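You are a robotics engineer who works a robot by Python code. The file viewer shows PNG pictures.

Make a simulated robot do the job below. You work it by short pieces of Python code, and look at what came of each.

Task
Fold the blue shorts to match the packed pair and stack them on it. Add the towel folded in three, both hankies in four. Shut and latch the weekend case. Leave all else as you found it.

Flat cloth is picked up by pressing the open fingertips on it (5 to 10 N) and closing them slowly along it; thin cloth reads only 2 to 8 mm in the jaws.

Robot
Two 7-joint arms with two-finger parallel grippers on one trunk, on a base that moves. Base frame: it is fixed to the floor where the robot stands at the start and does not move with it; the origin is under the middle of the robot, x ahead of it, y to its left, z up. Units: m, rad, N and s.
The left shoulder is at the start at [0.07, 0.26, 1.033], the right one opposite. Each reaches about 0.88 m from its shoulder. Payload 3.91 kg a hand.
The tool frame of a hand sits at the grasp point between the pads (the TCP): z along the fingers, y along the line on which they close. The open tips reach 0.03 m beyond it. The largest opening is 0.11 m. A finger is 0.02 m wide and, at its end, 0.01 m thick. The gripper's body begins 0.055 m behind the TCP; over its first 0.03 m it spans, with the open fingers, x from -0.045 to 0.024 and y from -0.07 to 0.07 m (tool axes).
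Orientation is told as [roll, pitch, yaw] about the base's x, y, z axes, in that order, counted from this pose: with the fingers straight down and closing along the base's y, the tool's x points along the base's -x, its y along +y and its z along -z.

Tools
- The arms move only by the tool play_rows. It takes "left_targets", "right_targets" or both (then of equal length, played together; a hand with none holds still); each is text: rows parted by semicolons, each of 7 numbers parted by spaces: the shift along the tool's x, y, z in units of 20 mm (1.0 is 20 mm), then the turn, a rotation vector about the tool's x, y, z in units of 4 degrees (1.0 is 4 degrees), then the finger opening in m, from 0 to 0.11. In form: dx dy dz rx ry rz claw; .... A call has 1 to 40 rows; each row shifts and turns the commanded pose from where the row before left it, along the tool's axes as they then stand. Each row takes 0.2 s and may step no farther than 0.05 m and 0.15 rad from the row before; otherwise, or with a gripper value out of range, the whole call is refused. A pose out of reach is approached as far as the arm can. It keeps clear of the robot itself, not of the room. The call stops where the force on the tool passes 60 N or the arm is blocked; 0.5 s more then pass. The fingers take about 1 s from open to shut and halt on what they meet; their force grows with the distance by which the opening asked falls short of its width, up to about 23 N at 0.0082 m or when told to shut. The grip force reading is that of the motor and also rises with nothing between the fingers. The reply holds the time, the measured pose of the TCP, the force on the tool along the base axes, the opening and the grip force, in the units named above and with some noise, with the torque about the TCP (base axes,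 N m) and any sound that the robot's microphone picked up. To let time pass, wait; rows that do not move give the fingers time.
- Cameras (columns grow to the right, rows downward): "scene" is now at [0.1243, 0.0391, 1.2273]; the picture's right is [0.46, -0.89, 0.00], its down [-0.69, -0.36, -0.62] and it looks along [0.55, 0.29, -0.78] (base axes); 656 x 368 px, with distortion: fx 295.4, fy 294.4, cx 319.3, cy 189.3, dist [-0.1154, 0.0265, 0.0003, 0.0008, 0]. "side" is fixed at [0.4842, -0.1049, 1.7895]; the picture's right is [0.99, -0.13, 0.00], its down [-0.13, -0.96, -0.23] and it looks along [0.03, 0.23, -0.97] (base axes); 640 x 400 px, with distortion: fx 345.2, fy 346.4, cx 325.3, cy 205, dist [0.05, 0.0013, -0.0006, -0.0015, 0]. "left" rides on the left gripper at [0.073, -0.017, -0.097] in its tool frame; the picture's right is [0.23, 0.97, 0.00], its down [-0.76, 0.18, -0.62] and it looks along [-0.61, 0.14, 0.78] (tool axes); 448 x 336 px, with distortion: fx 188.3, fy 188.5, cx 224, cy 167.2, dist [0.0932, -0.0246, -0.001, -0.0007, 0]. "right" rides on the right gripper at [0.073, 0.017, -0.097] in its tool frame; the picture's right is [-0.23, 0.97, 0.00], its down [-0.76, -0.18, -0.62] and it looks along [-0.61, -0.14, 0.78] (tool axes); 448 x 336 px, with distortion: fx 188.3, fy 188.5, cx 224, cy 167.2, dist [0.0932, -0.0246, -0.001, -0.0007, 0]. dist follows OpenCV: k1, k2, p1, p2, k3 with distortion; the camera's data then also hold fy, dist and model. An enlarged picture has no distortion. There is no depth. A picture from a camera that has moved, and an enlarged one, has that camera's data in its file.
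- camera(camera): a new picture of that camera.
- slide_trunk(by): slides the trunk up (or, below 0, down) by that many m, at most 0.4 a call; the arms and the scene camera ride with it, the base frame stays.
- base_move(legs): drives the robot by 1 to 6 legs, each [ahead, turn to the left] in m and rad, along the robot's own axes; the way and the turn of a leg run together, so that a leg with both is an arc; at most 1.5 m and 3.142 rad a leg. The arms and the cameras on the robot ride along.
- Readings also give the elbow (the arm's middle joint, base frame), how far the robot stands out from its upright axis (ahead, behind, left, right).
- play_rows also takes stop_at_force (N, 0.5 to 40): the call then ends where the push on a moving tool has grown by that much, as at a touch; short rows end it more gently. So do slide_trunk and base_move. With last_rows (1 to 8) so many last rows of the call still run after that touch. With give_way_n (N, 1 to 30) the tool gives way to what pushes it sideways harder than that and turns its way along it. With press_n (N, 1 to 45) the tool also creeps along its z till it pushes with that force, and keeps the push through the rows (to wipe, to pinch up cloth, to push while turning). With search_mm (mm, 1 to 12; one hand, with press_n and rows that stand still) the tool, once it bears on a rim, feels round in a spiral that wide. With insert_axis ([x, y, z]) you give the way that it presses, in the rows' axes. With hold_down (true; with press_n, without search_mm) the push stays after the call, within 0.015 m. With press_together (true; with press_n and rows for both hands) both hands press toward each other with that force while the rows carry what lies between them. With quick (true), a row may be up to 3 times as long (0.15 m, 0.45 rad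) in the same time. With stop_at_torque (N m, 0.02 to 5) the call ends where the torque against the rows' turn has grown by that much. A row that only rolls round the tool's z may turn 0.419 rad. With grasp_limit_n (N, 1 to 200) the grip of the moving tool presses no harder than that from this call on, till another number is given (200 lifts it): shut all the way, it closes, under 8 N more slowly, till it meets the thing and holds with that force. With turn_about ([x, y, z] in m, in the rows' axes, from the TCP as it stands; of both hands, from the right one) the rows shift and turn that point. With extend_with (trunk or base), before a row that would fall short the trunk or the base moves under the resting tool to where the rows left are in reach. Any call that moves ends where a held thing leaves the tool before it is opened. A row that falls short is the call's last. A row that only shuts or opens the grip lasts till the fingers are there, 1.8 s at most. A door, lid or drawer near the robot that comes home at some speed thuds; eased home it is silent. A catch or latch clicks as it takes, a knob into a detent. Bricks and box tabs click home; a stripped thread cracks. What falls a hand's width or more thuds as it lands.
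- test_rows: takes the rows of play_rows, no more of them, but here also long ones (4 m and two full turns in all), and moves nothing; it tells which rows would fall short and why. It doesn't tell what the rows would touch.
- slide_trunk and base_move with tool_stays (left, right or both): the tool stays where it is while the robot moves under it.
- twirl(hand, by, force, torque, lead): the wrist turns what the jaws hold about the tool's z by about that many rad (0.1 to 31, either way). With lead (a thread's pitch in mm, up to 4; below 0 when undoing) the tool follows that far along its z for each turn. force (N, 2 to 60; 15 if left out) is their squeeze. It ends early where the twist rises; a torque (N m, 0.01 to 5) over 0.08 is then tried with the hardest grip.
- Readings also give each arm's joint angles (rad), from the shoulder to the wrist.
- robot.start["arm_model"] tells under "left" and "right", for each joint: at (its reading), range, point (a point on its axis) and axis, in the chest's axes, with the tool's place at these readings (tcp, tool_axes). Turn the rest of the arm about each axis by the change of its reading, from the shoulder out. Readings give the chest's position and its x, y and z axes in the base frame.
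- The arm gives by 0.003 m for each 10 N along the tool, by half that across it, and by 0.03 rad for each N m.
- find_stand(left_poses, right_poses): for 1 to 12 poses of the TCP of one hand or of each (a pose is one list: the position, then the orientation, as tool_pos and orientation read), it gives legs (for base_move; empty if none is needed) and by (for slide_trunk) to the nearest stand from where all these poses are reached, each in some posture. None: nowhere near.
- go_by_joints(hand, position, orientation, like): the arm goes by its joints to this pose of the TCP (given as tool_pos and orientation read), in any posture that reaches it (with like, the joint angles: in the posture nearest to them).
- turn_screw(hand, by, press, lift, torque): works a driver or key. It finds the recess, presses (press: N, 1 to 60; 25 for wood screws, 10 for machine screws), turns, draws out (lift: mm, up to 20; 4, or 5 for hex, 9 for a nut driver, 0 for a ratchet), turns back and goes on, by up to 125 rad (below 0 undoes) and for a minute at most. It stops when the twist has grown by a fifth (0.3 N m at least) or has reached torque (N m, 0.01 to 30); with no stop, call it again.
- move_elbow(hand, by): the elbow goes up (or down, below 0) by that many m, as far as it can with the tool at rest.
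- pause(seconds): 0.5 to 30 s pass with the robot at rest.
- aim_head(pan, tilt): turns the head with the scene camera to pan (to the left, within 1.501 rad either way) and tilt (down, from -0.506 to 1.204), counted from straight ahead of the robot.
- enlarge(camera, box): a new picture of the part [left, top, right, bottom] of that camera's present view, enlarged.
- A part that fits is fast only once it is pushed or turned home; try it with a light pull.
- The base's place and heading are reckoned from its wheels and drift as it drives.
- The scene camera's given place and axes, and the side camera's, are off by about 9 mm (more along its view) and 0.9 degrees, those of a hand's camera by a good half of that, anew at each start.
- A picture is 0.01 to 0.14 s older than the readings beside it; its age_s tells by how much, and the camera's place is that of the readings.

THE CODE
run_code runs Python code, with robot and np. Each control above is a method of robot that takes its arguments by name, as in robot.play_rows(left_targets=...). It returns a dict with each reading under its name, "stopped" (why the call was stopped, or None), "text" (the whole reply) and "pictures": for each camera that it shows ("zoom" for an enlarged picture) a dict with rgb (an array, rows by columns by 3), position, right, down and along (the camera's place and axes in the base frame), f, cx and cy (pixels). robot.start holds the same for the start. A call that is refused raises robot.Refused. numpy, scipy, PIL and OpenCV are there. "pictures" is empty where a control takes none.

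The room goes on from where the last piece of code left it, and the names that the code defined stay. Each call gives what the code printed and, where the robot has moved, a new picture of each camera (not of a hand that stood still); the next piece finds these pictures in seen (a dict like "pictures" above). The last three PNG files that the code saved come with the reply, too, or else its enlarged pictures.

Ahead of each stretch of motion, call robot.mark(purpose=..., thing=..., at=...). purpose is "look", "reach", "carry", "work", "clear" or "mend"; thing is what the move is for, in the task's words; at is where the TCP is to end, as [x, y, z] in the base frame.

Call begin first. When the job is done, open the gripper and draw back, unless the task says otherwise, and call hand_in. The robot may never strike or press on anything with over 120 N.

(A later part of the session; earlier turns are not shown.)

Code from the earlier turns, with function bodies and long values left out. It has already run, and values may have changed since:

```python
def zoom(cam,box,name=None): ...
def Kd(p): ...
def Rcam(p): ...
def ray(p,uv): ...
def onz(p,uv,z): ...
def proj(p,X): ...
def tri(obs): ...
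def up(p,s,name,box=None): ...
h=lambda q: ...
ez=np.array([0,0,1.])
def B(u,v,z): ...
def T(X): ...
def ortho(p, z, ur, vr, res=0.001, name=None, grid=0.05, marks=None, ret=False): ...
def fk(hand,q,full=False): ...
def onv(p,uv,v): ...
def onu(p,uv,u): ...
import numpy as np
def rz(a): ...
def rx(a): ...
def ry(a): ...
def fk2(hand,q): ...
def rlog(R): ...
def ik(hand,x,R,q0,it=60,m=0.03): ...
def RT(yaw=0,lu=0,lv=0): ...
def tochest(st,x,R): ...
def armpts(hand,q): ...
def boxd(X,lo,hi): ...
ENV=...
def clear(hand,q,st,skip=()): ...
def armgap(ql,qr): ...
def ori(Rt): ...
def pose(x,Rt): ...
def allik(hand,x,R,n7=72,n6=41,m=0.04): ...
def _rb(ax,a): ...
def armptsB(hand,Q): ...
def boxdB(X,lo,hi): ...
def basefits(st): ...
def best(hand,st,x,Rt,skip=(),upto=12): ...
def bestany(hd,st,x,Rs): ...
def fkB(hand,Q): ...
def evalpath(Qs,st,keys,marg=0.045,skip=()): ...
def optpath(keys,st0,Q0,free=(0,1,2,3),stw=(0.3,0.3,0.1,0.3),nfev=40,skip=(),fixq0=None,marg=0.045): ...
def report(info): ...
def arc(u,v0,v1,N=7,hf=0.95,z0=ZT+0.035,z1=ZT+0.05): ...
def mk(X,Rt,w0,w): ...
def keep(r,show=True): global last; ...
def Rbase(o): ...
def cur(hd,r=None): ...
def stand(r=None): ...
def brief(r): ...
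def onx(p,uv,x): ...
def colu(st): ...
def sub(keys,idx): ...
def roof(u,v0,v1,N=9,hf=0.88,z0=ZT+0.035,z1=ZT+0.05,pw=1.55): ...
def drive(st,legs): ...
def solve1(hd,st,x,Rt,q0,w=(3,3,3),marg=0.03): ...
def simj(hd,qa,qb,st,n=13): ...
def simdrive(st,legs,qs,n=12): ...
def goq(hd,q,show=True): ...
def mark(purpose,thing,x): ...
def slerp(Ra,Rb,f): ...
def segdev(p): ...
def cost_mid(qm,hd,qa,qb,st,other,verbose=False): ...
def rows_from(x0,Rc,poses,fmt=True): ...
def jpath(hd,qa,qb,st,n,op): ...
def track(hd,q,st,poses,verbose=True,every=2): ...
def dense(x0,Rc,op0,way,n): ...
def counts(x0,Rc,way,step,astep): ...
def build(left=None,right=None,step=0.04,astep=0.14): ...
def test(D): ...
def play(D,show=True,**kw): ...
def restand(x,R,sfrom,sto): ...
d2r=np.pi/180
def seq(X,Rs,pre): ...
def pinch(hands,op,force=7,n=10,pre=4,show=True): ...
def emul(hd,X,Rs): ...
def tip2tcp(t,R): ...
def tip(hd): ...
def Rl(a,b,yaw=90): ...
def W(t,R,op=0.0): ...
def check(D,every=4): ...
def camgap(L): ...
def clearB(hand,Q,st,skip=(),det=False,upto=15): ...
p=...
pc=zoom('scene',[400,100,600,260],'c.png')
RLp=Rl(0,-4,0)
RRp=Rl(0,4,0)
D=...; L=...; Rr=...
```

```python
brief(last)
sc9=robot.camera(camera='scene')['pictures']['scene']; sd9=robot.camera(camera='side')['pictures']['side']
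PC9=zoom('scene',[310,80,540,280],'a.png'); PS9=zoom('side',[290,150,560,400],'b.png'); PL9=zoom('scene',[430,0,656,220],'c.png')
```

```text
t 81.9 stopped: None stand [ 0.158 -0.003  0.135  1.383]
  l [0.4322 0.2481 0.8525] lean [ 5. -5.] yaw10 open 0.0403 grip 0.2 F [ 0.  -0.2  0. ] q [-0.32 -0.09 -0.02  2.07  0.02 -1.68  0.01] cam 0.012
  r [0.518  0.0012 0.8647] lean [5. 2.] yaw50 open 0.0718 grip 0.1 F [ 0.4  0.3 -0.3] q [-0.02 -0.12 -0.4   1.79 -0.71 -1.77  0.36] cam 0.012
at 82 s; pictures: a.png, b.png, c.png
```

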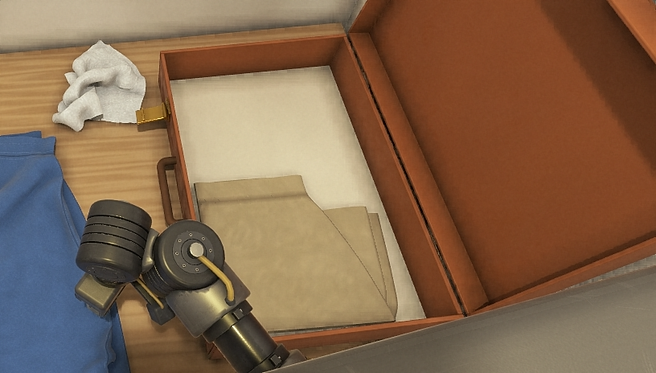

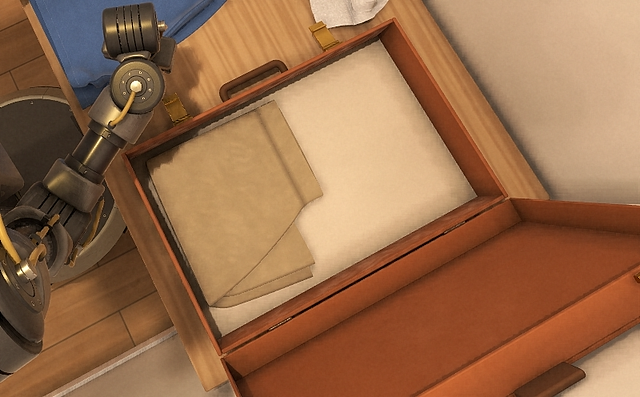

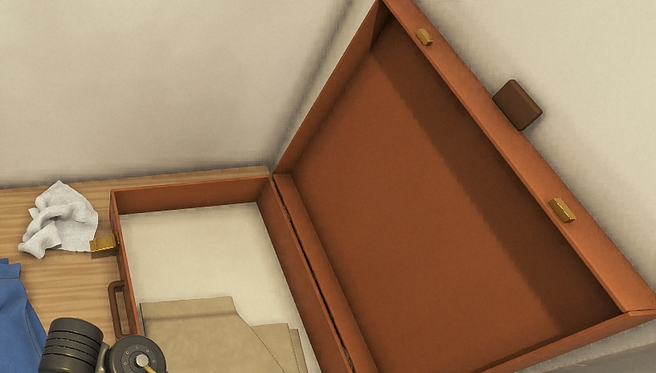

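```python
for k,a,b in [('rim FL',(160,52),(395,18)),('rim FR',(346,36),(505,197)),('rim NR',(464,316),(222,356)),('floor FR',(331,66),(477,196)),('pk waist L',(194,183),(274,100)),('pk waist R',(301,175),(323,196)),('pk hem1',(366,206),(314,262)),('pk hem2',(377,213),(313,276)),('pk fold R',(394,321),(210,306)),('latch far tip',(138,123),(321,22))]:
    X,e=tri([(PC9,a),(PS9,b)]); print(k,T(X).round(3),np.round(e,4))
PLs=zoom('side',[480,260,640,400])
for k,a,b in [('catch far',(424,37),(578,180)),('tab far outer',(511,79),(461,358))]:
    X,e=tri([(PL9,a),(PLs,b)]); print(k,T(X).round(3),np.round(e,4))
st=stand(); stC=drive(st,[(0,-0.6)])
def Wt(t,R,op=0.0): return W(t,R,op)
def lift_way(vc,half,yaw=0):
    pass
yL,yR=0.252,0.075
liftL=[W((0.582,yL,0.787),RLp),W((0.59,yL,0.86),Rl(10,-2,0)),W((0.64,0.235,1.0),Rl(30,0,0)),W((0.72,0.20,1.165),Rl(52,0,0))]
liftR=[W((0.582,yR,0.787),RRp),W((0.59,yR,0.86),Rl(10,2,0)),W((0.64,0.058,1.0),Rl(30,0,0)),W((0.72,0.023,1.165),Rl(52,0,0))]
vL,vR=-0.20,-0.377
layL=[W((0.76,vL,1.09),Rl(42,-8,0)),W((0.66,vL,0.99),Rl(32,-12,0)),W((0.56,vL,0.90),Rl(22,-12,0)),W((0.455,vL,0.83),Rl(15,-12,0))]
layR=[W((0.76,vR,1.09),Rl(42,-8,0)),W((0.66,vR,0.99),Rl(32,-8,0)),W((0.56,vR,0.90),Rl(22,-8,0)),W((0.455,vR,0.83),Rl(15,-8,0))]
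def swivels(hd,st,x,R):
    Q=allik(hd,*tochest(st,x,R),n7=100,n6=41); Q=Q[Q[:,5]<-0.5]; return Q[np.argsort(Q[:,4])]
def simseq(hd,q,stages):
    "stages: list of (stand, way) ; returns per-stage min clearances"
    out=[];Qs=[]
    for s,way in stages:
        p,R,_,_=fk2(hd,q); x0=rz(s[2])@p+[s[0],s[1],s[3]]; Rc=rz(s[2])@R
        P=dense(x0,Rc,0,way,counts(x0,Rc,way,0.04,0.14)); Q=track(hd,q,s,P,verbose=False); q=Q[-1]; Qs.append(Q)
        err=max(np.linalg.norm(fk2(hd,a)[0]-tochest(s,b[0],b[1])[0]) for a,b in zip(Q,P))
        d=clearB(hd,Q,s,det=True,skip=('table','case')); ks=sorted(d,key=lambda k:d[k].min())[:2]
        out.append('err%.3f '%err+' '.join('%s %.3f'%(k,d[k].min()) for k in ks)+' q'+str(q.round(2)))
    return out,Qs
for hd,lw,yw in (('left',liftL,layL),('right',liftR,layR)):
    Q=swivels(hd,st,*lw[0][:2])
    for q in Q[::max(1,len(Q)//8)]:
        print(hd,q.round(2),simseq(hd,q,[(st,lw),(stC,yw)])[0])
```

```text
rim FL [ 0.946 -0.132  0.854] [0.0035 0.0035]
rim FR [ 0.934 -0.476  0.867] [0.0039 0.0039]
rim NR [ 0.41  -0.482  0.864] [0.0042 0.0042]
floor FR [ 0.929 -0.471  0.796] [0.0058 0.0058]
pk waist L [ 0.697 -0.16   0.795] [0.0034 0.0034]
pk waist R [ 0.69  -0.348  0.796] [0.0025 0.0025]
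pk hem1 [ 0.618 -0.437  0.803] [0.0042 0.0042]
pk hem2 [ 0.607 -0.457  0.792] [0.0038 0.0038]
pk fold R [ 0.427 -0.421  0.794] [0.0042 0.0042]
latch far tip [ 0.844 -0.074  0.792] [0.0119 0.0119]
catch far [ 0.826 -0.519  1.216] [0.0026 0.0026]
tab far outer [ 0.705 -0.553  1.235] [0.0028 0.0028]
left [ 0.27 -0.1   0.27  1.32 -1.42 -1.67  1.05] ['err0.000 self -0.025 cam 0.010 q[ 0.41 -0.32  0.07  2.2  -0.86 -1.76  0.55]', 'err0.000 self 0.025 cam 0.035 q[ 0.28  0.04 -1.04  1.68 -0.84 -1.56  2.36]']
left [ 0.72  0.45 -1.16  1.36 -1.29 -0.65  2.06] ['err0.013 towel 0.076 rail 0.082 q[ 1.53  0.5  -1.55  2.15 -1.42 -0.92  2.95]', 'err0.045 self 0.018 cam 0.107 q[ 0.33 -0.02 -1.    1.6  -1.32 -1.54  2.79]']
left [ 0.21 -0.11  0.23  1.41 -1.09 -1.67  0.75] ['err0.000 self -0.025 cam 0.010 q[ 0.41 -0.32  0.07  2.2  -0.86 -1.76  0.55]', 'err0.000 self 0.025 cam 0.035 q[ 0.28  0.04 -1.04  1.68 -0.84 -1.56  2.36]']
left [ 0.16 -0.11  0.15  1.48 -0.72 -1.66  0.45] ['err0.000 self -0.020 cam 0.010 q[ 0.41 -0.31  0.06  2.2  -0.83 -1.76  0.54]', 'err0.000 self 0.027 cam 0.036 q[ 0.28  0.04 -1.05  1.68 -0.8  -1.56  2.33]']
left [ 0.13 -0.09  0.04  1.52 -0.31 -1.66  0.15] ['err0.000 cam 0.010 self 0.020 q[ 0.42 -0.09 -0.21  2.21 -0.42 -1.74  0.47]', 'err0.000 cam 0.036 self 0.049 q[ 0.27  0.08 -1.15  1.72 -0.36 -1.56  1.98]']
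left [ 0.12 -0.07 -0.08  1.53  0.1  -1.66 -0.15] ['err0.000 cam 0.006 self 0.032 q[ 0.48  0.11 -0.47  2.21 -0.02 -1.74  0.4 ]', 'err0.000 cam 0.032 self 0.051 q[ 0.27  0.09 -1.25  1.73  0.05 -1.56  1.68]']
left [ 0.14 -0.05 -0.19  1.5   0.52 -1.66 -0.45] ['err0.000 cam 0.003 self 0.033 q[ 0.6   0.27 -0.73  2.21  0.37 -1.74  0.33]', 'err0.000 cam 0.026 self 0.048 q[ 0.29  0.08 -1.35  1.71  0.43 -1.56  1.39]']
left [ 0.19 -0.05 -0.29  1.45  0.91 -1.67 -0.75] ['err0.000 cam 0.001 self 0.032 q[ 0.75  0.38 -1.    2.21  0.71 -1.75  0.27]', 'err0.000 cam 0.021 self 0.041 q[ 0.3   0.05 -1.42  1.68  0.78 -1.56  1.11]']
left [ 0.24 -0.06 -0.34  1.37  1.26 -1.67 -1.05] ['err0.000 cam -0.002 self 0.029 q[ 0.9   0.44 -1.25  2.2   1.   -1.77  0.22]', 'err0.000 cam 0.017 self 0.032 q[ 0.3   0.01 -1.47  1.64  1.08 -1.55  0.86]']
right [ 0.61 -0.06 -0.95  1.06 -1.31 -1.06  2.3 ] ['err0.062 self 0.058 cam 0.121 q[ 1.38  0.31 -1.45  1.95 -1.42 -1.05  2.95]', 'err0.000 lid -0.024 wallR -0.018 q[ 0.97  0.56 -1.73  1.83 -1.05 -0.88  2.19]']
right [ 0.73 -0.03 -1.21  1.08 -1.28 -0.85  2.48] ['err0.062 self 0.075 cam 0.126 q[ 1.38  0.31 -1.45  1.95 -1.42 -1.05  2.95]', 'err0.000 lid -0.024 wallR -0.018 q[ 0.97  0.56 -1.73  1.83 -1.05 -0.88  2.19]']
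right [ 0.87 -0.02 -1.5   1.11 -1.2  -0.63  2.66] ['err0.062 self 0.090 cam 0.127 q[ 1.38  0.31 -1.45  1.95 -1.42 -1.05  2.95]', 'err0.000 lid -0.024 wallR -0.018 q[ 0.97  0.56 -1.73  1.83 -1.05 -0.88  2.19]']
right [ 0.35 -0.16 -0.49  1.18 -1.   -1.47  1.65] ['err0.007 self -0.015 cam 0.046 q[ 0.86  0.19 -1.1   2.09  0.   -1.96  1.19]', 'err0.000 cam 0.020 self 0.037 q[-0.06  0.12 -0.26  1.88 -0.17 -1.51 -0.01]']
right [ 0.27 -0.18 -0.48  1.26 -0.65 -1.53  1.29] ['err0.007 self 0.002 cam 0.046 q[ 0.86  0.19 -1.1   2.09 -0.   -1.96  1.19]', 'err0.000 cam 0.020 self 0.037 q[-0.06  0.12 -0.26  1.88 -0.17 -1.51 -0.01]']
right [ 0.22 -0.19 -0.53  1.31 -0.24 -1.55  0.93] ['err0.007 self -0.003 cam 0.046 q[ 0.86  0.19 -1.1   2.09  0.   -1.96  1.19]', 'err0.000 cam 0.020 self 0.037 q[-0.06  0.12 -0.26  1.88 -0.17 -1.51 -0.01]']
right [ 0.2  -0.21 -0.6   1.31  0.19 -1.55  0.57] ['err0.007 self -0.008 cam 0.037 q[ 0.86  0.19 -1.1   2.09 -0.   -1.96  1.19]', 'err0.000 cam 0.020 self 0.037 q[-0.06  0.12 -0.26  1.88 -0.17 -1.51 -0.01]']
right [ 0.21 -0.25 -0.64  1.27  0.6  -1.53  0.21] ['err0.007 self -0.018 cam 0.021 q[ 0.86  0.19 -1.1   2.09  0.   -1.96  1.19]', 'err0.000 cam 0.020 self 0.037 q[-0.06  0.12 -0.26  1.88 -0.17 -1.51 -0.01]']
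right [ 0.23 -0.33 -0.62  1.19  0.96 -1.48 -0.15] ['err0.007 self -0.031 cam 0.001 q[ 0.86  0.19 -1.1   2.09  0.   -1.96  1.19]', 'err0.000 cam 0.020 self 0.037 q[-0.06  0.12 -0.26  1.88 -0.17 -1.51 -0.01]']
at 82 s; pictures: 125_zoom.png
```

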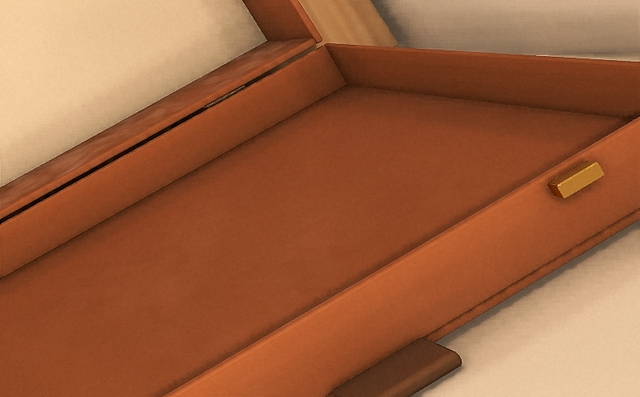

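```python
mark('reach','blue shorts',(0.582,0.274,0.835))
r=keep(robot.base_move(legs=[[0,0.22]],tool_stays='both'))
L=[W((0.56,0.268,0.825),Rl(4,-4,2),0.064),W((0.582,0.272,0.803),RLp,0.064)]
Rr=[W((0.57,0.038,0.825),Rl(3,4,6),0.072),W((0.582,0.045,0.803),RRp,0.072)]
D=build(left=L,right=Rr,step=0.03,astep=0.14); ok=check(D,5)
D2=build(left=L+liftL,right=Rr+liftR,step=0.045,astep=0.14); ok2=check(D2,5)
```

```text
t 84.8 stopped: None stand [ 0.158 -0.003  0.361  1.383]
  l [0.4309 0.2498 0.8528] lean [ 5. -5.] yaw10 open 0.0403 grip 0.0 F [-0.  -0.1 -0.2] q [-0.18 -0.07 -0.23  1.94 -0.05 -1.71  0.09] cam 0.011
  r [0.5181 0.0026 0.8645] lean [5. 2.] yaw50 open 0.0718 grip 0.0 F [ 0.3  0.4 -0.1] q [-0.15 -0.07 -0.23  1.95 -0.64 -1.77  0.33] cam 0.011
8 every row is in reach
l 0 [0.452 0.253 0.853] e0.000 [-0.12 -0.08 -0.23  1.89 -0.06 -1.72  0.07] elb [0.13 0.23 1.01] cam 0.010 self 0.030
l 5 [0.558 0.27  0.855] e0.000 [ 0.17 -0.13 -0.2   1.56 -0.1  -1.69 -0.01] elb [0.24 0.25 1.02] cam 0.010 self 0.016
l 7 [0.582 0.274 0.833] e0.000 [ 0.27 -0.14 -0.2   1.35 -0.1  -1.65 -0.03] elb [0.27 0.26 1.03] cam 0.013 self 0.015
r 0 [0.526 0.008 0.863] e0.000 [-0.12 -0.07 -0.24  1.92 -0.6  -1.77  0.42] elb [ 0.29 -0.2   1.  ] cam 0.016 self 0.031
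r 5 [0.568 0.036 0.855] e0.000 [-0.01 -0.08 -0.27  1.78 -0.37 -1.72  0.89] elb [ 0.33 -0.18  1.01] self 0.028 cam 0.044
r 7 [0.582 0.043 0.833] e0.000 [ 0.04 -0.1  -0.23  1.65 -0.33 -1.68  0.92] elb [ 0.34 -0.16  1.01] self 0.023 cam 0.048
gap 0.087
18 right hand would fall short: row 15, 16, 17, 18 (row 15: joint 6 at its end (1 is at the shoulder); short by 0.045 m and 0.087 rad; another posture of the arm reaches the last pose; with extend_with the robot looks for a place from which the rows are in reach)
l 0 [0.452 0.253 0.853] e0.000 [-0.12 -0.08 -0.23  1.89 -0.06 -1.72  0.07] elb [0.13 0.23 1.01] cam 0.010 self 0.030
l 5 [0.558 0.27  0.855] e0.000 [ 0.17 -0.13 -0.2   1.56 -0.1  -1.69 -0.01] elb [0.24 0.25 1.02] cam 0.010 self 0.016
l 10 [0.595 0.249 0.924] e0.000 [ 0.2  -0.11 -0.33  1.72 -0.08 -1.69  0.06] elb [0.25 0.25 1.02] cam 0.012 self 0.017
l 15 [0.661 0.218 1.105] e0.000 [ 0.39 -0.09 -0.5   2.   -0.08 -1.68  0.25] elb [0.31 0.28 1.05] cam 0.018 self 0.029
l 17 [0.696 0.2   1.183] e0.000 [ 0.55 -0.09 -0.58  2.   -0.08 -1.63  0.37] elb [0.35 0.29 1.08] cam 0.026 self 0.050
r 0 [0.526 0.008 0.863] e0.000 [-0.12 -0.07 -0.24  1.92 -0.6  -1.77  0.42] elb [ 0.29 -0.2   1.  ] cam 0.016 self 0.031
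r 5 [0.568 0.036 0.855] e0.000 [-0.01 -0.08 -0.27  1.78 -0.37 -1.72  0.89] elb [ 0.33 -0.18  1.01] self 0.028 cam 0.044
r 10 [0.595 0.07  0.924] e0.000 [ 0.17  0.04 -0.58  1.87 -0.28 -1.82  1.21] elb [ 0.4  -0.19  1.01] self 0.047 cam 0.054
r 15 [0.661 0.04  1.105] e0.028 [ 0.58  0.38 -0.97  2.22 -0.   -1.96  1.28] elb [ 0.56 -0.25  1.09] cam 0.051 self 0.129
r 17 [0.696 0.023 1.183] e0.035 [ 0.75  0.47 -0.99  2.29 -0.   -1.96  1.26] elb [ 0.6  -0.27  1.14] cam 0.051 self 0.156
gap 0.023
at 85 s; pictures: scene, side
```

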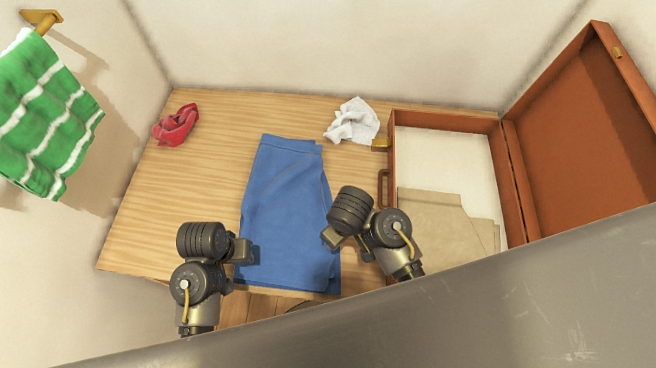

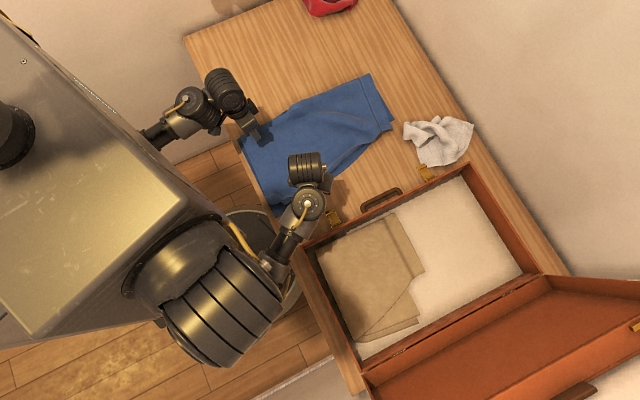

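```python
r=play(D)
ortho(robot.camera(camera='left')['pictures']['left'],0.787,(0.48,0.68),(0.17,0.37),0.0004,'a.png',marks=[tip('left')+[0,s,0] for s in (-.032,.032)])
ortho(robot.camera(camera='right')['pictures']['right'],0.785,(0.48,0.68),(-0.05,0.15),0.0004,'b.png',marks=[tip('right')+[0,s,0] for s in (-.036,.036)])
def pairway(c,half,yaw,lean,z,splay=0,op=0.0):
    "two tips either side of centre c=(u,v), pair turned by yaw (deg), fingers leaning forward by lean (deg)"
    Z=rz(yaw*d2r); a=Z@np.array([0,half,0]); C=np.array([c[0],c[1],z])
    return W(C+a,Z@RT(0,lean*d2r,-splay*d2r),op),W(C-a,Z@RT(0,lean*d2r,splay*d2r),op)
hf=0.0885
ways=[pairway((0.582,0.163),hf,0,0,0.787,4),pairway((0.59,0.165),hf,2,12,0.86,4),pairway((0.635,0.18),hf,12,34,1.0,4),pairway((0.71,0.205),hf,20,54,1.165,4)]
check(build(left=[w[0] for w in ways],right=[w[1] for w in ways],step=0.045),4)
```

```text
t 86.8 stopped: None stand [ 0.158 -0.003  0.36   1.383]
  l [0.5819 0.2741 0.8331] lean [ 0. -4.] yaw-0 open 0.0643 grip 0.1 F [ 0.1 -0.  -0.2] q [ 0.27 -0.14 -0.19  1.36 -0.1  -1.65 -0.04] cam 0.013
  r [0.5821 0.0433 0.8329] lean [-0.  4.] yaw0 open 0.0718 grip 0.0 F [ 0.2  0.2 -0.5] q [ 0.04 -0.1  -0.24  1.65 -0.3  -1.68  0.91] self 0.024
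   > left joints allow a turn about the tool's z of: [4.189, -1.396]
   > right joints allow a turn about the tool's z of: [3.316, -1.222]
11 every row is in reach
l 0 [0.582 0.254 0.817] e0.000 [ 0.26 -0.15 -0.25  1.3  -0.08 -1.6   0.  ] elb [0.27 0.25 1.03] self 0.012 cam 0.018
l 4 [0.59  0.26  0.957] e0.000 [ 0.15 -0.08 -0.33  1.88 -0.04 -1.65  0.14] elb [0.23 0.26 1.02] cam 0.017 self 0.025
l 8 [0.628 0.273 1.104] e0.000 [ 0.4   0.13 -0.6   2.13 -0.04 -1.69  0.61] elb [0.28 0.36 1.05] cam 0.032 self 0.073
l 10 [0.656 0.282 1.183] e0.000 [ 0.62  0.2  -0.71  2.15 -0.1  -1.73  0.85] elb [0.33 0.4  1.09] cam 0.041 self 0.104
r 0 [0.582 0.072 0.817] e0.000 [ 0.09 -0.1  -0.32  1.53 -0.28 -1.61  0.97] elb [ 0.36 -0.15  1.01] self 0.022 cam 0.054
r 4 [0.612 0.081 0.957] e0.000 [ 0.21  0.1  -0.63  1.96 -0.3  -1.76  1.17] elb [ 0.42 -0.2   1.02] cam 0.056 self 0.058
r 8 [0.678 0.1   1.104] e0.000 [ 0.44  0.13 -0.64  2.14 -0.38 -1.8   1.1 ] elb [ 0.5  -0.19  1.05] cam 0.050 self 0.075
r 10 [0.718 0.112 1.183] e0.000 [ 0.57  0.11 -0.57  2.15 -0.39 -1.76  0.98] elb [ 0.54 -0.17  1.08] cam 0.047 self 0.085
gap 0.035
at 87 s; pictures: scene, right, left, side, a.png, b.png
```

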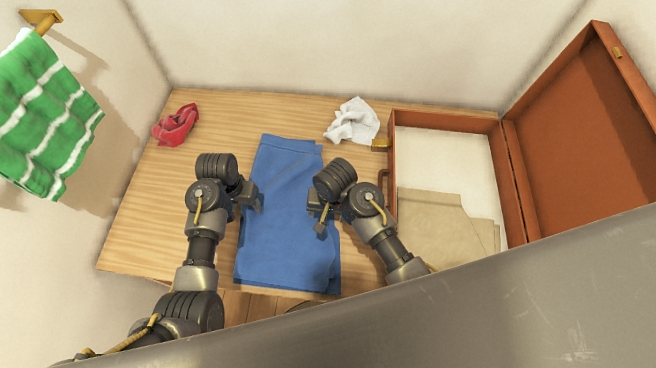

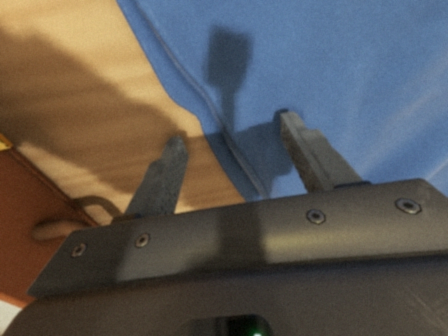

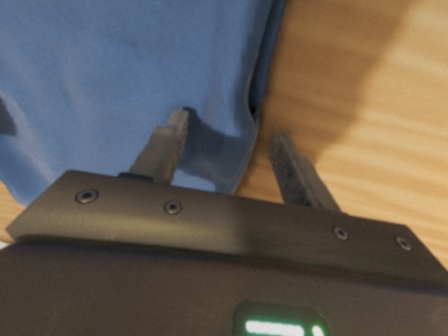

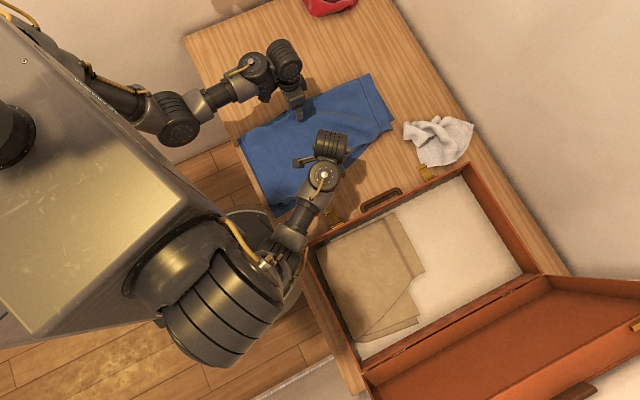

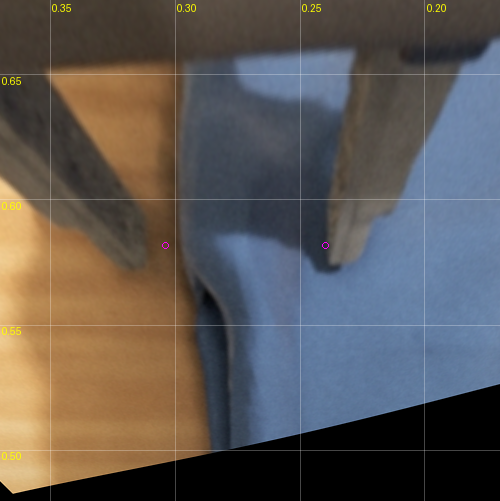

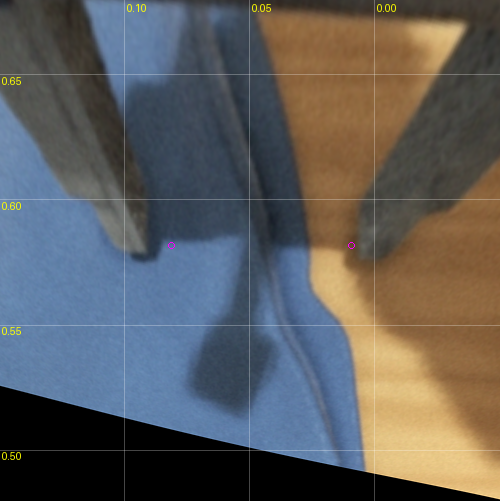

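```python
mark('reach','blue shorts',(0.582,0.275,0.814))
D=build(left=[W((0.583,0.275,0.787),RLp,0.064)],right=[W((0.583,0.047,0.787),RRp,0.072)],step=0.008)
r=play(D,False,stop_at_force=5)
def scoop(spec,force=7,pre=6,n=10,hold=0.018,show=True):
    "spec: hand -> (opening, unit direction in table frame toward the finger that stays)"
    T_={}
    for hd,(op,dv) in spec.items():
        x,R=cur(hd); P=[(x,R,op)]*pre; dv=np.array(dv,float)
        for i in range(n):
            o=op+(hold-op)*(i+1)/n; P.append((x+dv*(op-o)/2-ez*(op-o)/2*abs(R[2,1]),R,o))
        P+=[(P[-1][0],R,hold/2),(P[-1][0],R,0.0),(P[-1][0],R,0.0),(P[-1][0],R,0.0)]
        T_[hd]=P
    return play(T_,show,press_n=force)
mark('work','blue shorts',(0.582,0.253,0.814))
r=scoop({'left':(0.064,(0,-1,0)),'right':(0.072,(0,1,0))})
zoom('left',[150,50,320,200],'a.png');zoom('right',[150,50,320,200],'b.png')
```

```text
t 92.6 stopped: None stand [ 0.157 -0.004  0.36   1.383]
  l [0.5833 0.2542 0.8134] lean [ 0. -4.] yaw0 open 0.0122 grip 22.3 F [0.4 1.  6.2] q [ 0.27 -0.14 -0.26  1.28 -0.08 -1.58  0.01] self 0.013
  r [0.5833 0.0725 0.8137] lean [0. 4.] yaw-0 open 0.0125 grip 22.4 F [ 1.4 -1.   6.1] q [ 0.1  -0.1  -0.33  1.52 -0.26 -1.59  0.96] self 0.023
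   > left joints allow a turn about the tool's z of: [5.585, 0.0]
   > right joints allow a turn about the tool's z of: [2.443, -6.283]
at 93 s; pictures: scene, right, left, side, a.png, b.png
```

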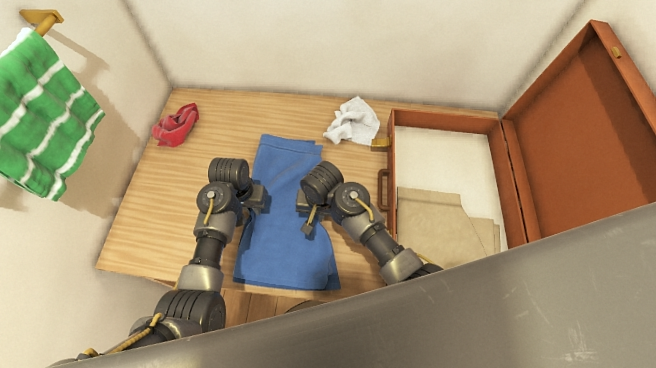

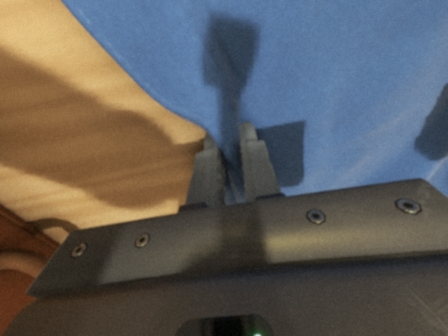

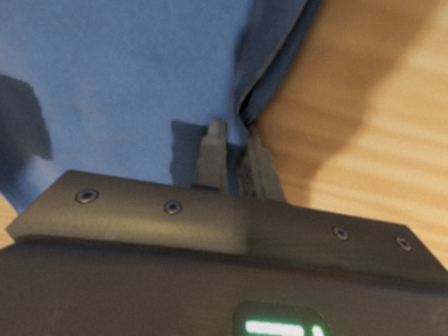

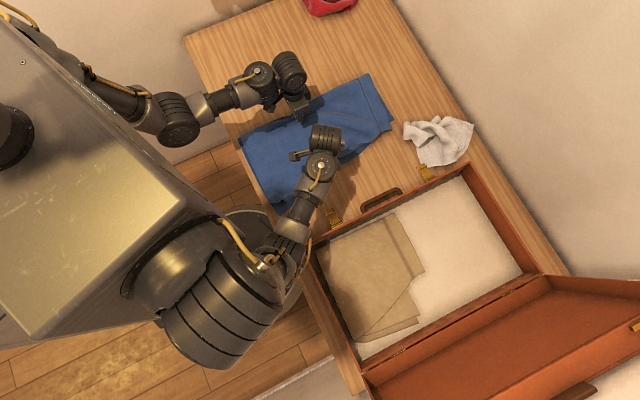

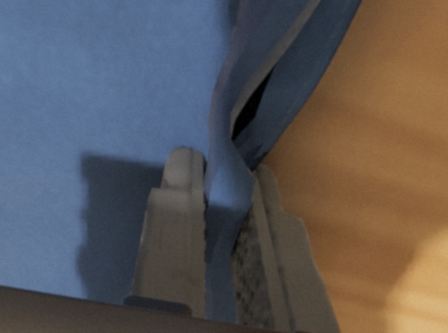

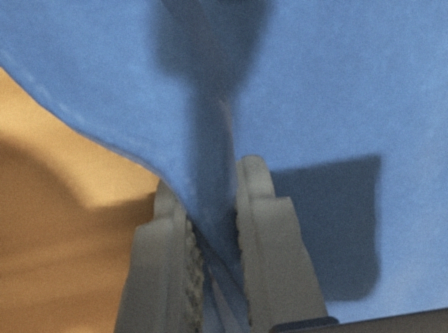

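```python
hf=0.090
ways=[pairway((0.585,0.164),hf,0,3,0.81,4),pairway((0.59,0.165),hf,2,12,0.86,4),pairway((0.635,0.18),hf,12,34,1.0,4),pairway((0.71,0.205),hf,20,54,1.165,4)]
D=build(left=[w[0] for w in ways],right=[w[1] for w in ways],step=0.025,astep=0.08)
if check(D,8):
    mark('carry','blue shorts',D['left'][-1][0]); r=play(D)
    zoom('side',[230,0,430,200],'a.png')
```

```text
19 every row is in reach
l 0 [0.583 0.255 0.827] e0.000 [ 0.25 -0.14 -0.25  1.34 -0.08 -1.61  0.  ] elb [0.27 0.25 1.03] self 0.013 cam 0.017
l 8 [0.593 0.263 0.98 ] e0.000 [ 0.16 -0.05 -0.36  1.94 -0.03 -1.65  0.19] elb [0.23 0.27 1.02] cam 0.018 self 0.030
l 16 [0.642 0.279 1.143] e0.000 [ 0.51  0.17 -0.65  2.14 -0.07 -1.71  0.72] elb [0.31 0.38 1.07] cam 0.036 self 0.088
l 18 [0.656 0.283 1.183] e0.000 [ 0.61  0.19 -0.7   2.15 -0.1  -1.73  0.84] elb [0.33 0.4  1.09] cam 0.041 self 0.103
r 0 [0.583 0.072 0.827] e0.000 [ 0.09 -0.09 -0.35  1.57 -0.26 -1.62  0.97] elb [ 0.36 -0.16  1.01] self 0.025 cam 0.054
r 8 [0.621 0.082 0.98 ] e0.000 [ 0.25  0.12 -0.66  2.   -0.31 -1.77  1.17] elb [ 0.43 -0.21  1.02] cam 0.055 self 0.062
r 16 [0.698 0.104 1.143] e0.000 [ 0.51  0.12 -0.6   2.15 -0.37 -1.78  1.03] elb [ 0.52 -0.18  1.06] cam 0.048 self 0.081
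r 18 [0.719 0.11  1.183] e0.000 [ 0.57  0.11 -0.57  2.14 -0.38 -1.75  0.97] elb [ 0.53 -0.17  1.08] cam 0.046 self 0.086
gap 0.038
t 97.0 stopped: None stand [ 0.159 -0.003  0.36   1.382]
  l [0.6584 0.2829 1.1787] lean [53. 20.] yaw18 open 0.011 grip 19.0 F [ 0.1 -0.4 -1.1] q [ 0.61  0.19 -0.7   2.14 -0.1  -1.72  0.84] cam 0.041
  r [0.7202 0.1107 1.1784] lean [51. 29.] yaw21 open 0.0118 grip 20.3 F [ 0.2  0.5 -1.5] q [ 0.57  0.12 -0.58  2.14 -0.37 -1.76  0.98] cam 0.047
   > left joints allow a turn about the tool's z of: [4.014, -2.269]
   > right joints allow a turn about the tool's z of: [2.094, -4.014]
at 97 s; pictures: scene, right, left, side, a.png
```

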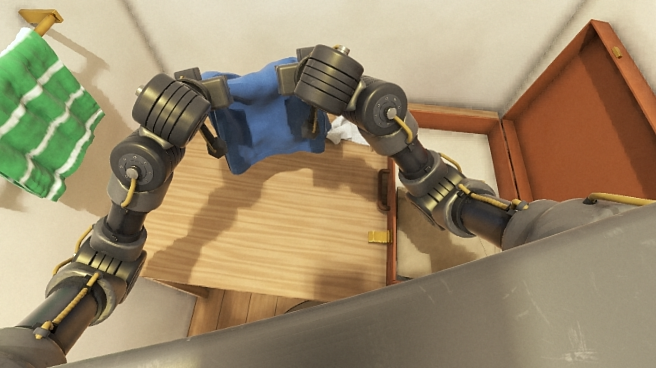

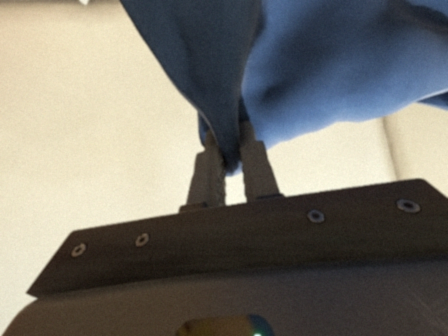

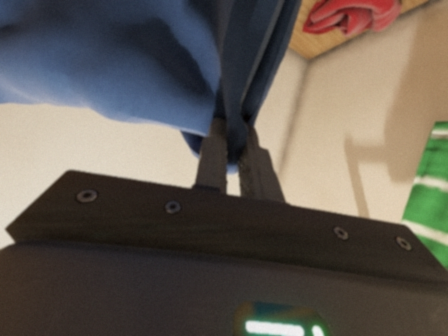

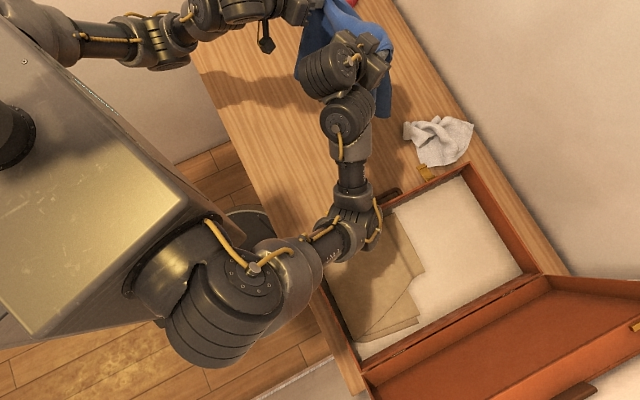

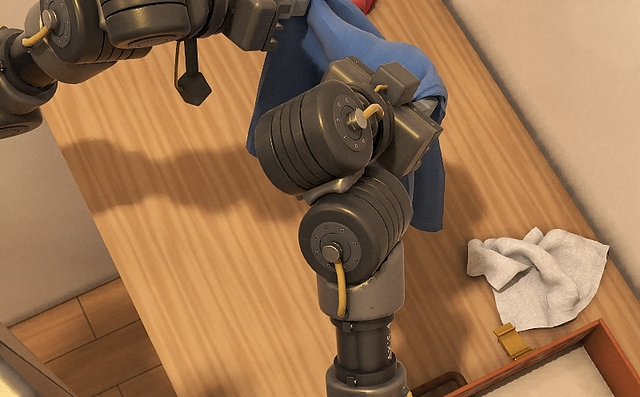

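```python
ENV['lid']=([0.405,-0.57,0.86],[0.945,-0.487,1.24])
def qs(): return {k:np.array(last[k+'_joint angles']) for k in ('left','right')}
st=stand(); legC=(0,-0.86); stC=drive(st,[legC]); simdrive(st,[legC],qs(),5)
vc=-0.2925
lay=[pairway((0.755,vc),hf,0,46,1.10,4),pairway((0.735,vc),hf,0,42,1.07,4),pairway((0.645,vc),hf,0,33,0.985,4),pairway((0.55,vc),hf,0,24,0.90,4),pairway((0.452,vc),hf,0,16,0.83,4)]
for i,hd in enumerate(('left','right')):
    o,Qs=simseq(hd,qs()[hd],[(stC,[w[i]]) for w in lay]); print(*o,sep='\n')
```

```text
[ 0.16 -0.    0.36  1.38] col0.148 l [0.66 0.28 1.18] cam 0.041 r [0.72 0.11 1.18] cam 0.047
[ 0.16 -0.    0.15  1.38] col0.121 l [0.71 0.17 1.18] cam 0.041 r [ 0.73 -0.01  1.18] cam 0.047
[ 0.16 -0.   -0.07  1.38] col0.112 l [0.73 0.05 1.18] cam 0.041 r [ 0.72 -0.13  1.18] cam 0.047
[ 0.16 -0.   -0.28  1.38] col0.138 l [ 0.73 -0.07  1.18] cam 0.041 r [ 0.68 -0.25  1.18] cam 0.047
[ 0.16 -0.   -0.5   1.38] col0.165 l [ 0.7  -0.2   1.18] cam 0.041 r [ 0.61 -0.35  1.18] cam 0.047
err0.000 cam 0.049 self 0.114 q[ 0.8   0.19 -0.95  1.82 -0.1  -1.92  1.42]
err0.000 cam 0.060 self 0.108 q[ 0.73  0.17 -0.94  1.82 -0.08 -1.92  1.41]
err0.000 cam 0.061 self 0.082 q[ 0.57  0.13 -1.03  1.83 -0.04 -1.91  1.51]
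err0.000 self 0.058 cam 0.067 q[ 0.42  0.09 -1.14  1.77 -0.01 -1.82  1.61]
err0.000 self 0.038 cam 0.076 q[ 0.3   0.03 -1.24  1.66  0.03 -1.7   1.7 ]
err0.000 lid 0.019 cam 0.028 q[ 0.64 -0.35  0.21  1.53 -0.63 -1.45  0.05]
err0.000 lid 0.019 cam 0.027 q[ 0.59 -0.35  0.21  1.54 -0.64 -1.49  0.04]
err0.001 lid 0.007 self 0.023 q[ 0.51 -0.35  0.46  1.58 -1.42 -1.6   0.55]
err0.004 self -0.011 lid 0.010 q[ 0.32 -0.35  0.54  1.66 -1.42 -1.64  0.41]
err0.001 self -0.019 cam 0.016 q[ 0.15 -0.34  0.64  1.72 -1.41 -1.65  0.27]
at 97 s; pictures: none, as the robot has not moved
```

```python
lay=[pairway((0.735,vc),hf,0,46,1.10,4),pairway((0.715,vc),hf,0,42,1.07,4),pairway((0.63,vc),hf,0,33,0.985,4),pairway((0.54,vc),hf,0,24,0.90,4),pairway((0.452,vc),hf,0,16,0.83,4)]
for leg in [(0,-0.72),(0,-0.62),(0,-0.52),(0.05,-0.66)]:
    stC=drive(st,[leg]); print(leg,stC)
    for i,hd in enumerate(('left','right')):
        o,Qs=simseq(hd,qs()[hd],[(stC,[w[i]]) for w in lay]); print(*[hd[0]+' '+a for a in o[::2]],sep='\n')
```

```text
(0, -0.72) [ 0.1585 -0.0034 -0.3595  1.3823]
l err0.000 cam 0.052 self 0.100 q[ 0.84  0.04 -1.05  1.72 -0.12 -1.88  1.44]
l err0.000 self 0.063 cam 0.063 q[ 0.61  0.   -1.12  1.73 -0.07 -1.86  1.51]
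l err0.000 self 0.018 cam 0.077 q[ 0.31 -0.06 -1.28  1.57 -0.01 -1.66  1.64]
r err0.000 self 0.017 cam 0.018 q[ 0.54 -0.35  0.18  1.79  0.33 -1.59 -0.8 ]
r err0.000 self -0.004 lid 0.019 q[ 0.28 -0.26  0.13  1.9   0.32 -1.67 -0.8 ]
r err0.000 self 0.002 lid 0.019 q[-0.08 -0.24  0.25  1.93  0.29 -1.6  -0.94]
(0, -0.62) [ 0.1585 -0.0034 -0.2595  1.3823]
l err0.000 cam 0.050 self 0.090 q[ 0.86 -0.06 -1.09  1.62 -0.12 -1.82  1.41]
l err0.000 self 0.053 cam 0.065 q[ 0.63 -0.09 -1.16  1.64 -0.07 -1.81  1.47]
l err0.000 self 0.004 cam 0.076 q[ 0.32 -0.13 -1.31  1.5  -0.02 -1.63  1.59]
r err0.000 cam 0.015 self 0.016 q[ 0.53 -0.35  0.39  1.9   0.   -1.64 -0.62]
r err0.000 self -0.015 cam 0.016 q[ 0.28 -0.34  0.42  2.   -0.03 -1.7  -0.66]
r err0.000 self -0.015 lid 0.019 q[-0.07 -0.35  0.55  1.99 -0.03 -1.61 -0.84]
(0, -0.52) [ 0.1585 -0.0034 -0.1595  1.3823]
l err0.000 cam 0.048 self 0.082 q[ 0.89 -0.17 -1.13  1.51 -0.11 -1.74  1.38]
l err0.000 self 0.044 cam 0.067 q[ 0.64 -0.18 -1.2   1.55 -0.08 -1.75  1.43]
l err0.000 self -0.009 cam 0.076 q[ 0.32 -0.19 -1.35  1.43 -0.03 -1.6   1.54]
r err0.000 cam 0.012 self 0.013 q[ 0.54 -0.35  0.55  1.99 -0.07 -1.7  -0.64]
r err0.000 self -0.015 cam 0.013 q[ 0.28 -0.35  0.58  2.07 -0.03 -1.74 -0.73]
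r err0.000 self -0.014 lid 0.019 q[-0.09 -0.35  0.59  2.03  0.29 -1.62 -1.11]
(0.05, -0.66) [ 0.2076 -0.0019 -0.2995  1.3823]
l err0.000 cam 0.050 self 0.087 q[ 0.83 -0.05 -1.14  1.76 -0.14 -1.96  1.51]
l err0.000 self 0.050 cam 0.064 q[ 0.6  -0.07 -1.24  1.75 -0.09 -1.92  1.59]
l err0.000 self 0.004 cam 0.079 q[ 0.31 -0.12 -1.42  1.55 -0.03 -1.68  1.74]
r err0.000 self 0.001 cam 0.012 q[ 0.45 -0.35  0.29  2.03  0.2  -1.72 -0.77]
r err0.000 self -0.018 cam 0.017 q[ 0.19 -0.33  0.33  2.11  0.17 -1.75 -0.83]
r err0.000 self -0.015 lid 0.019 q[-0.15 -0.35  0.47  2.05  0.32 -1.62 -1.17]
at 97 s; pictures: none, as the robot has not moved
```

```python
def keys_from(ws,w=(1.5,1.5,1.5)):
    return {hd:(np.array([a[i][0] for a in ws]),np.array([a[i][1] for a in ws]),np.tile(np.array(w,float),(len(ws),1))) for i,hd in enumerate(('left','right'))}
c,s_,I=optpath(keys_from(lay),drive(st,[(0,-0.8)]),qs(),free=(2,),nfev=60,marg=0.025); print(c,s_); report(I); print(I['right']['L'][:,5].round(2))
def emu(way,sto,sfrom=None):
    "poses as they would be chest-relative at stand sto, for a dry run from here"
    return [restand(x,R,sto,stand())+(o,) for x,R,o in way]
for t_ in (-0.86,-0.76,-0.66):
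    stC=drive(st,[(0,t_)]); print(t_,test(build(left=emu([w[0] for w in lay],stC),right=emu([w[1] for w in lay],stC),step=0.03,astep=0.1)))
```

```text
0.09528076933414638 [ 0.1585 -0.0034 -0.5379  1.3823]
l 0 [ 0.713 -0.201  1.121] e0.000 lean [ 47. -14.] yaw  -6 lim0.12 cam 0.083 [ 0.75  0.27 -0.98  1.96 -0.06 -1.89  1.45] gap0.044
l 1 [ 0.695 -0.201  1.092] e0.000 lean [ 43. -12.] yaw  -5 lim0.12 cam 0.083 [ 0.7   0.25 -0.98  1.95 -0.05 -1.89  1.46] gap0.043
l 2 [ 0.614 -0.2    1.01 ] e0.000 lean [33. -9.] yaw  -3 lim0.12 cam 0.088 [ 0.55  0.19 -1.06  1.93 -0.02 -1.89  1.56] gap0.039
l 3 [ 0.528 -0.2    0.927] e0.000 lean [24. -8.] yaw  -2 lim0.22 self 0.078 [ 0.4   0.15 -1.15  1.85  0.01 -1.78  1.66] gap0.037
l 4 [ 0.444 -0.2    0.859] e0.000 lean [16. -7.] yaw  -1 lim0.33 case 0.054 [ 0.29  0.08 -1.24  1.71  0.04 -1.67  1.73] gap0.038
r 0 [ 0.713 -0.384  1.121] e0.000 lean [46.  2.] yaw  -0 lim0.13 lid 0.023 [ 0.64 -0.28  0.1   1.54 -0.93 -1.41  0.43] gap0.044
r 1 [ 0.695 -0.384  1.092] e0.000 lean [42.  1.] yaw  -0 lim0.12 lid 0.023 [ 0.6  -0.28  0.12  1.55 -0.98 -1.46  0.44] gap0.043
r 2 [ 0.614 -0.385  1.01 ] e0.000 lean [35. -1.] yaw  -1 lim0.14 self 0.023 [ 0.4  -0.26  0.19  1.68 -1.16 -1.52  0.5 ] gap0.039
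r 3 [ 0.528 -0.385  0.927] e0.000 lean [28. -2.] yaw  -2 lim0.23 self 0.023 [ 0.17 -0.17  0.14  1.78 -1.03 -1.48  0.38] gap0.037
r 4 [ 0.444 -0.385  0.859] e0.000 lean [16.  0.] yaw  -1 lim0.22 lid 0.024 [ 0.03 -0.19  0.25  1.77 -0.97 -1.55  0.17] gap0.038
[[ 0.34 -0.3   1.11]
 [ 0.33 -0.29  1.1 ]
 [ 0.28 -0.27  1.06]
 [ 0.2  -0.26  1.02]
 [ 0.15 -0.23  1.01]]
-0.86 right hand would fall short: row 4, 5, 6 (row 4: the arm would meet the robot's body; short by 0.018 m and 0.07 rad; another posture of the arm reaches the last pose; with extend_with the robot looks for a place from which the rows are in reach)
-0.76 right hand would fall short: row 5 (row 5: the arm would meet the robot's body; short by 0.024 m and 0.087 rad; another posture of the arm reaches the last pose; with extend_with the robot looks for a place from which the rows are in reach)
-0.66 every row is in reach
at 101 s; pictures: scene, side
```

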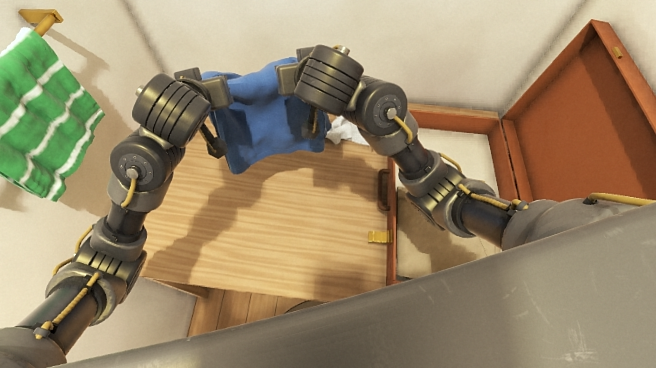

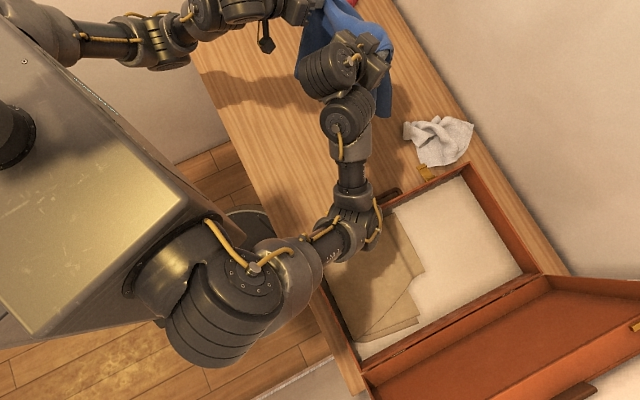

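```python
def layway(vc,us,zs,lus,lvs,yaws):
    return [(W((u,vc+hf,z),Rl(a,b-4,y)),W((u,vc-hf,z),Rl(a,b+1,y))) for u,z,a,b,y in zip(us,zs,lus,lvs,yaws)]
lay=layway(vc,(0.735,0.715,0.63,0.54,0.452),(1.10,1.07,0.985,0.90,0.83),(44,40,32,24,16),(-15,-15,-12,-9,-7),(-8,-8,-6,-4,-2))
for t_ in (-0.86,-0.76):
    stC=drive(st,[(0,t_)]); print(t_,test(build(left=emu([w[0] for w in lay],stC),right=emu([w[1] for w in lay],stC),step=0.03,astep=0.1)))
    QQ={}
    for i,hd in enumerate(('left','right')):
        o,Qs=simseq(hd,qs()[hd],[(stC,[w[i]]) for w in lay]); print(*[hd[0]+' '+a for a in o[::2]],sep='\n'); QQ[hd]=[a[-1] for a in Qs]
    print([round(armgap(a,b),3) for a,b in zip(QQ['left'],QQ['right'])])
```

```text
-0.86 every row is in reach
l err0.000 cam 0.050 self 0.110 q[ 0.66  0.25 -0.86  1.99 -0.07 -1.75  1.29]
l err0.000 cam 0.065 self 0.091 q[ 0.5   0.22 -1.02  1.97 -0.04 -1.74  1.46]
l err0.000 self 0.054 cam 0.083 q[ 0.3   0.11 -1.28  1.73  0.02 -1.59  1.73]
r err0.000 cam 0.044 lid 0.051 q[ 0.65 -0.01 -0.42  1.65 -0.46 -1.45  0.57]
r err0.000 cam 0.034 self 0.045 q[ 0.35 -0.02 -0.27  1.79 -0.57 -1.55  0.45]
r err0.000 cam 0.031 lid 0.038 q[-0.04  0.03 -0.06  1.85 -0.68 -1.49  0.29]
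[0.037, 0.037, 0.036, 0.035, 0.035]
-0.76 every row is in reach
l err0.000 cam 0.054 self 0.102 q[ 0.7   0.15 -0.91  1.9  -0.09 -1.69  1.27]
l err0.000 cam 0.066 self 0.076 q[ 0.53  0.13 -1.06  1.89 -0.05 -1.7   1.41]
l err0.000 self 0.039 cam 0.082 q[ 0.3   0.04 -1.3   1.67  0.03 -1.56  1.65]
r err0.000 cam 0.038 lid 0.051 q[ 0.57  0.03 -0.31  1.77 -0.41 -1.51  0.49]
r err0.000 cam 0.028 lid 0.047 q[ 0.28  0.01 -0.16  1.89 -0.48 -1.58  0.36]
r err0.000 cam 0.027 lid 0.038 q[-0.12  0.01  0.05  1.92 -0.57 -1.49  0.16]
[0.037, 0.037, 0.036, 0.035, 0.035]
at 102 s; pictures: scene, side
```

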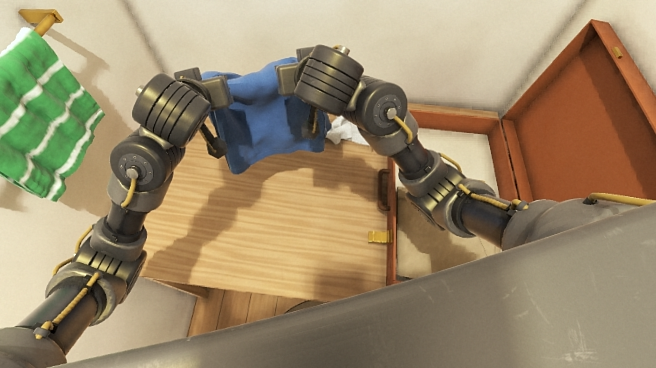

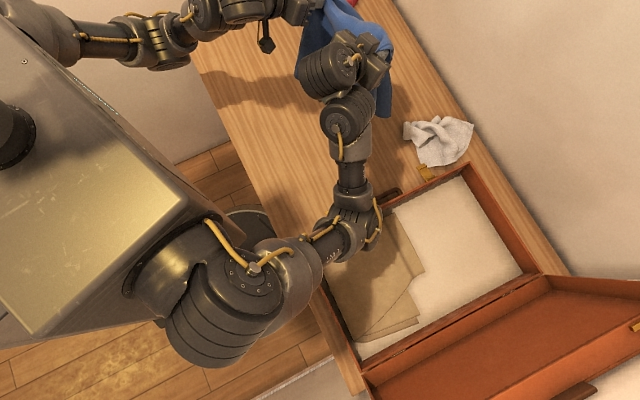

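```python
vc=-0.29
mark('carry','blue shorts',(0.72,-0.2,1.14))
r=keep(robot.base_move(legs=[[0,-0.80]]),False)
w=layway(vc,(0.745,),(1.115,),(45,),(-15,),(-8,))[0]
D=build(left=[w[0]],right=[w[1]],step=0.025,astep=0.08)
if check(D,8):
    r=play(D); r=keep(robot.aim_head(pan=0.0,tilt=1.05),False)
    zoom('side',[290,130,560,370],'a.png'); zoom('scene',[200,60,460,290],'b.png')
```

```text
5 every row is in reach
l 0 [ 0.715 -0.165  1.17 ] e0.000 [ 0.63  0.2  -0.74  2.1  -0.1  -1.72  0.93] elb [0.57 0.15 1.09] cam 0.046 self 0.105
l 4 [ 0.724 -0.191  1.135] e0.000 [ 0.71  0.19 -0.87  1.94 -0.07 -1.72  1.24] elb [0.59 0.14 1.11] cam 0.061 self 0.108
r 0 [ 0.652 -0.334  1.169] e0.000 [ 0.57  0.1  -0.53  2.06 -0.36 -1.69  0.87] elb [ 0.31 -0.38  1.08] cam 0.044 self 0.084
r 4 [ 0.724 -0.373  1.135] e0.000 [ 0.63  0.01 -0.35  1.72 -0.44 -1.5   0.53] elb [ 0.34 -0.36  1.09] cam 0.041 lid 0.053
gap 0.032
t 107.1 stopped: None stand [ 0.159 -0.004 -0.434  1.382]
  l [ 0.7238 -0.191   1.1343] lean [ 47. -24.] yaw-13 open 0.011 grip 19.9 F [ 0.2 -0.6 -1.1] q [ 0.71  0.19 -0.88  1.94 -0.07 -1.72  1.24] cam 0.061
  r [ 0.7242 -0.3741  1.1356] lean [ 45. -18.] yaw-11 open 0.0046 grip 14.6 F [ 0.5  0.6 -1.6] q [ 0.63  0.   -0.34  1.71 -0.44 -1.5   0.53] cam 0.040
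   > left joints allow a turn about the tool's z of: [4.712, -2.269]
   > right joints allow a turn about the tool's z of: [3.84, -5.76]
at 109 s; pictures: scene, right, left, side, a.png, b.png
```

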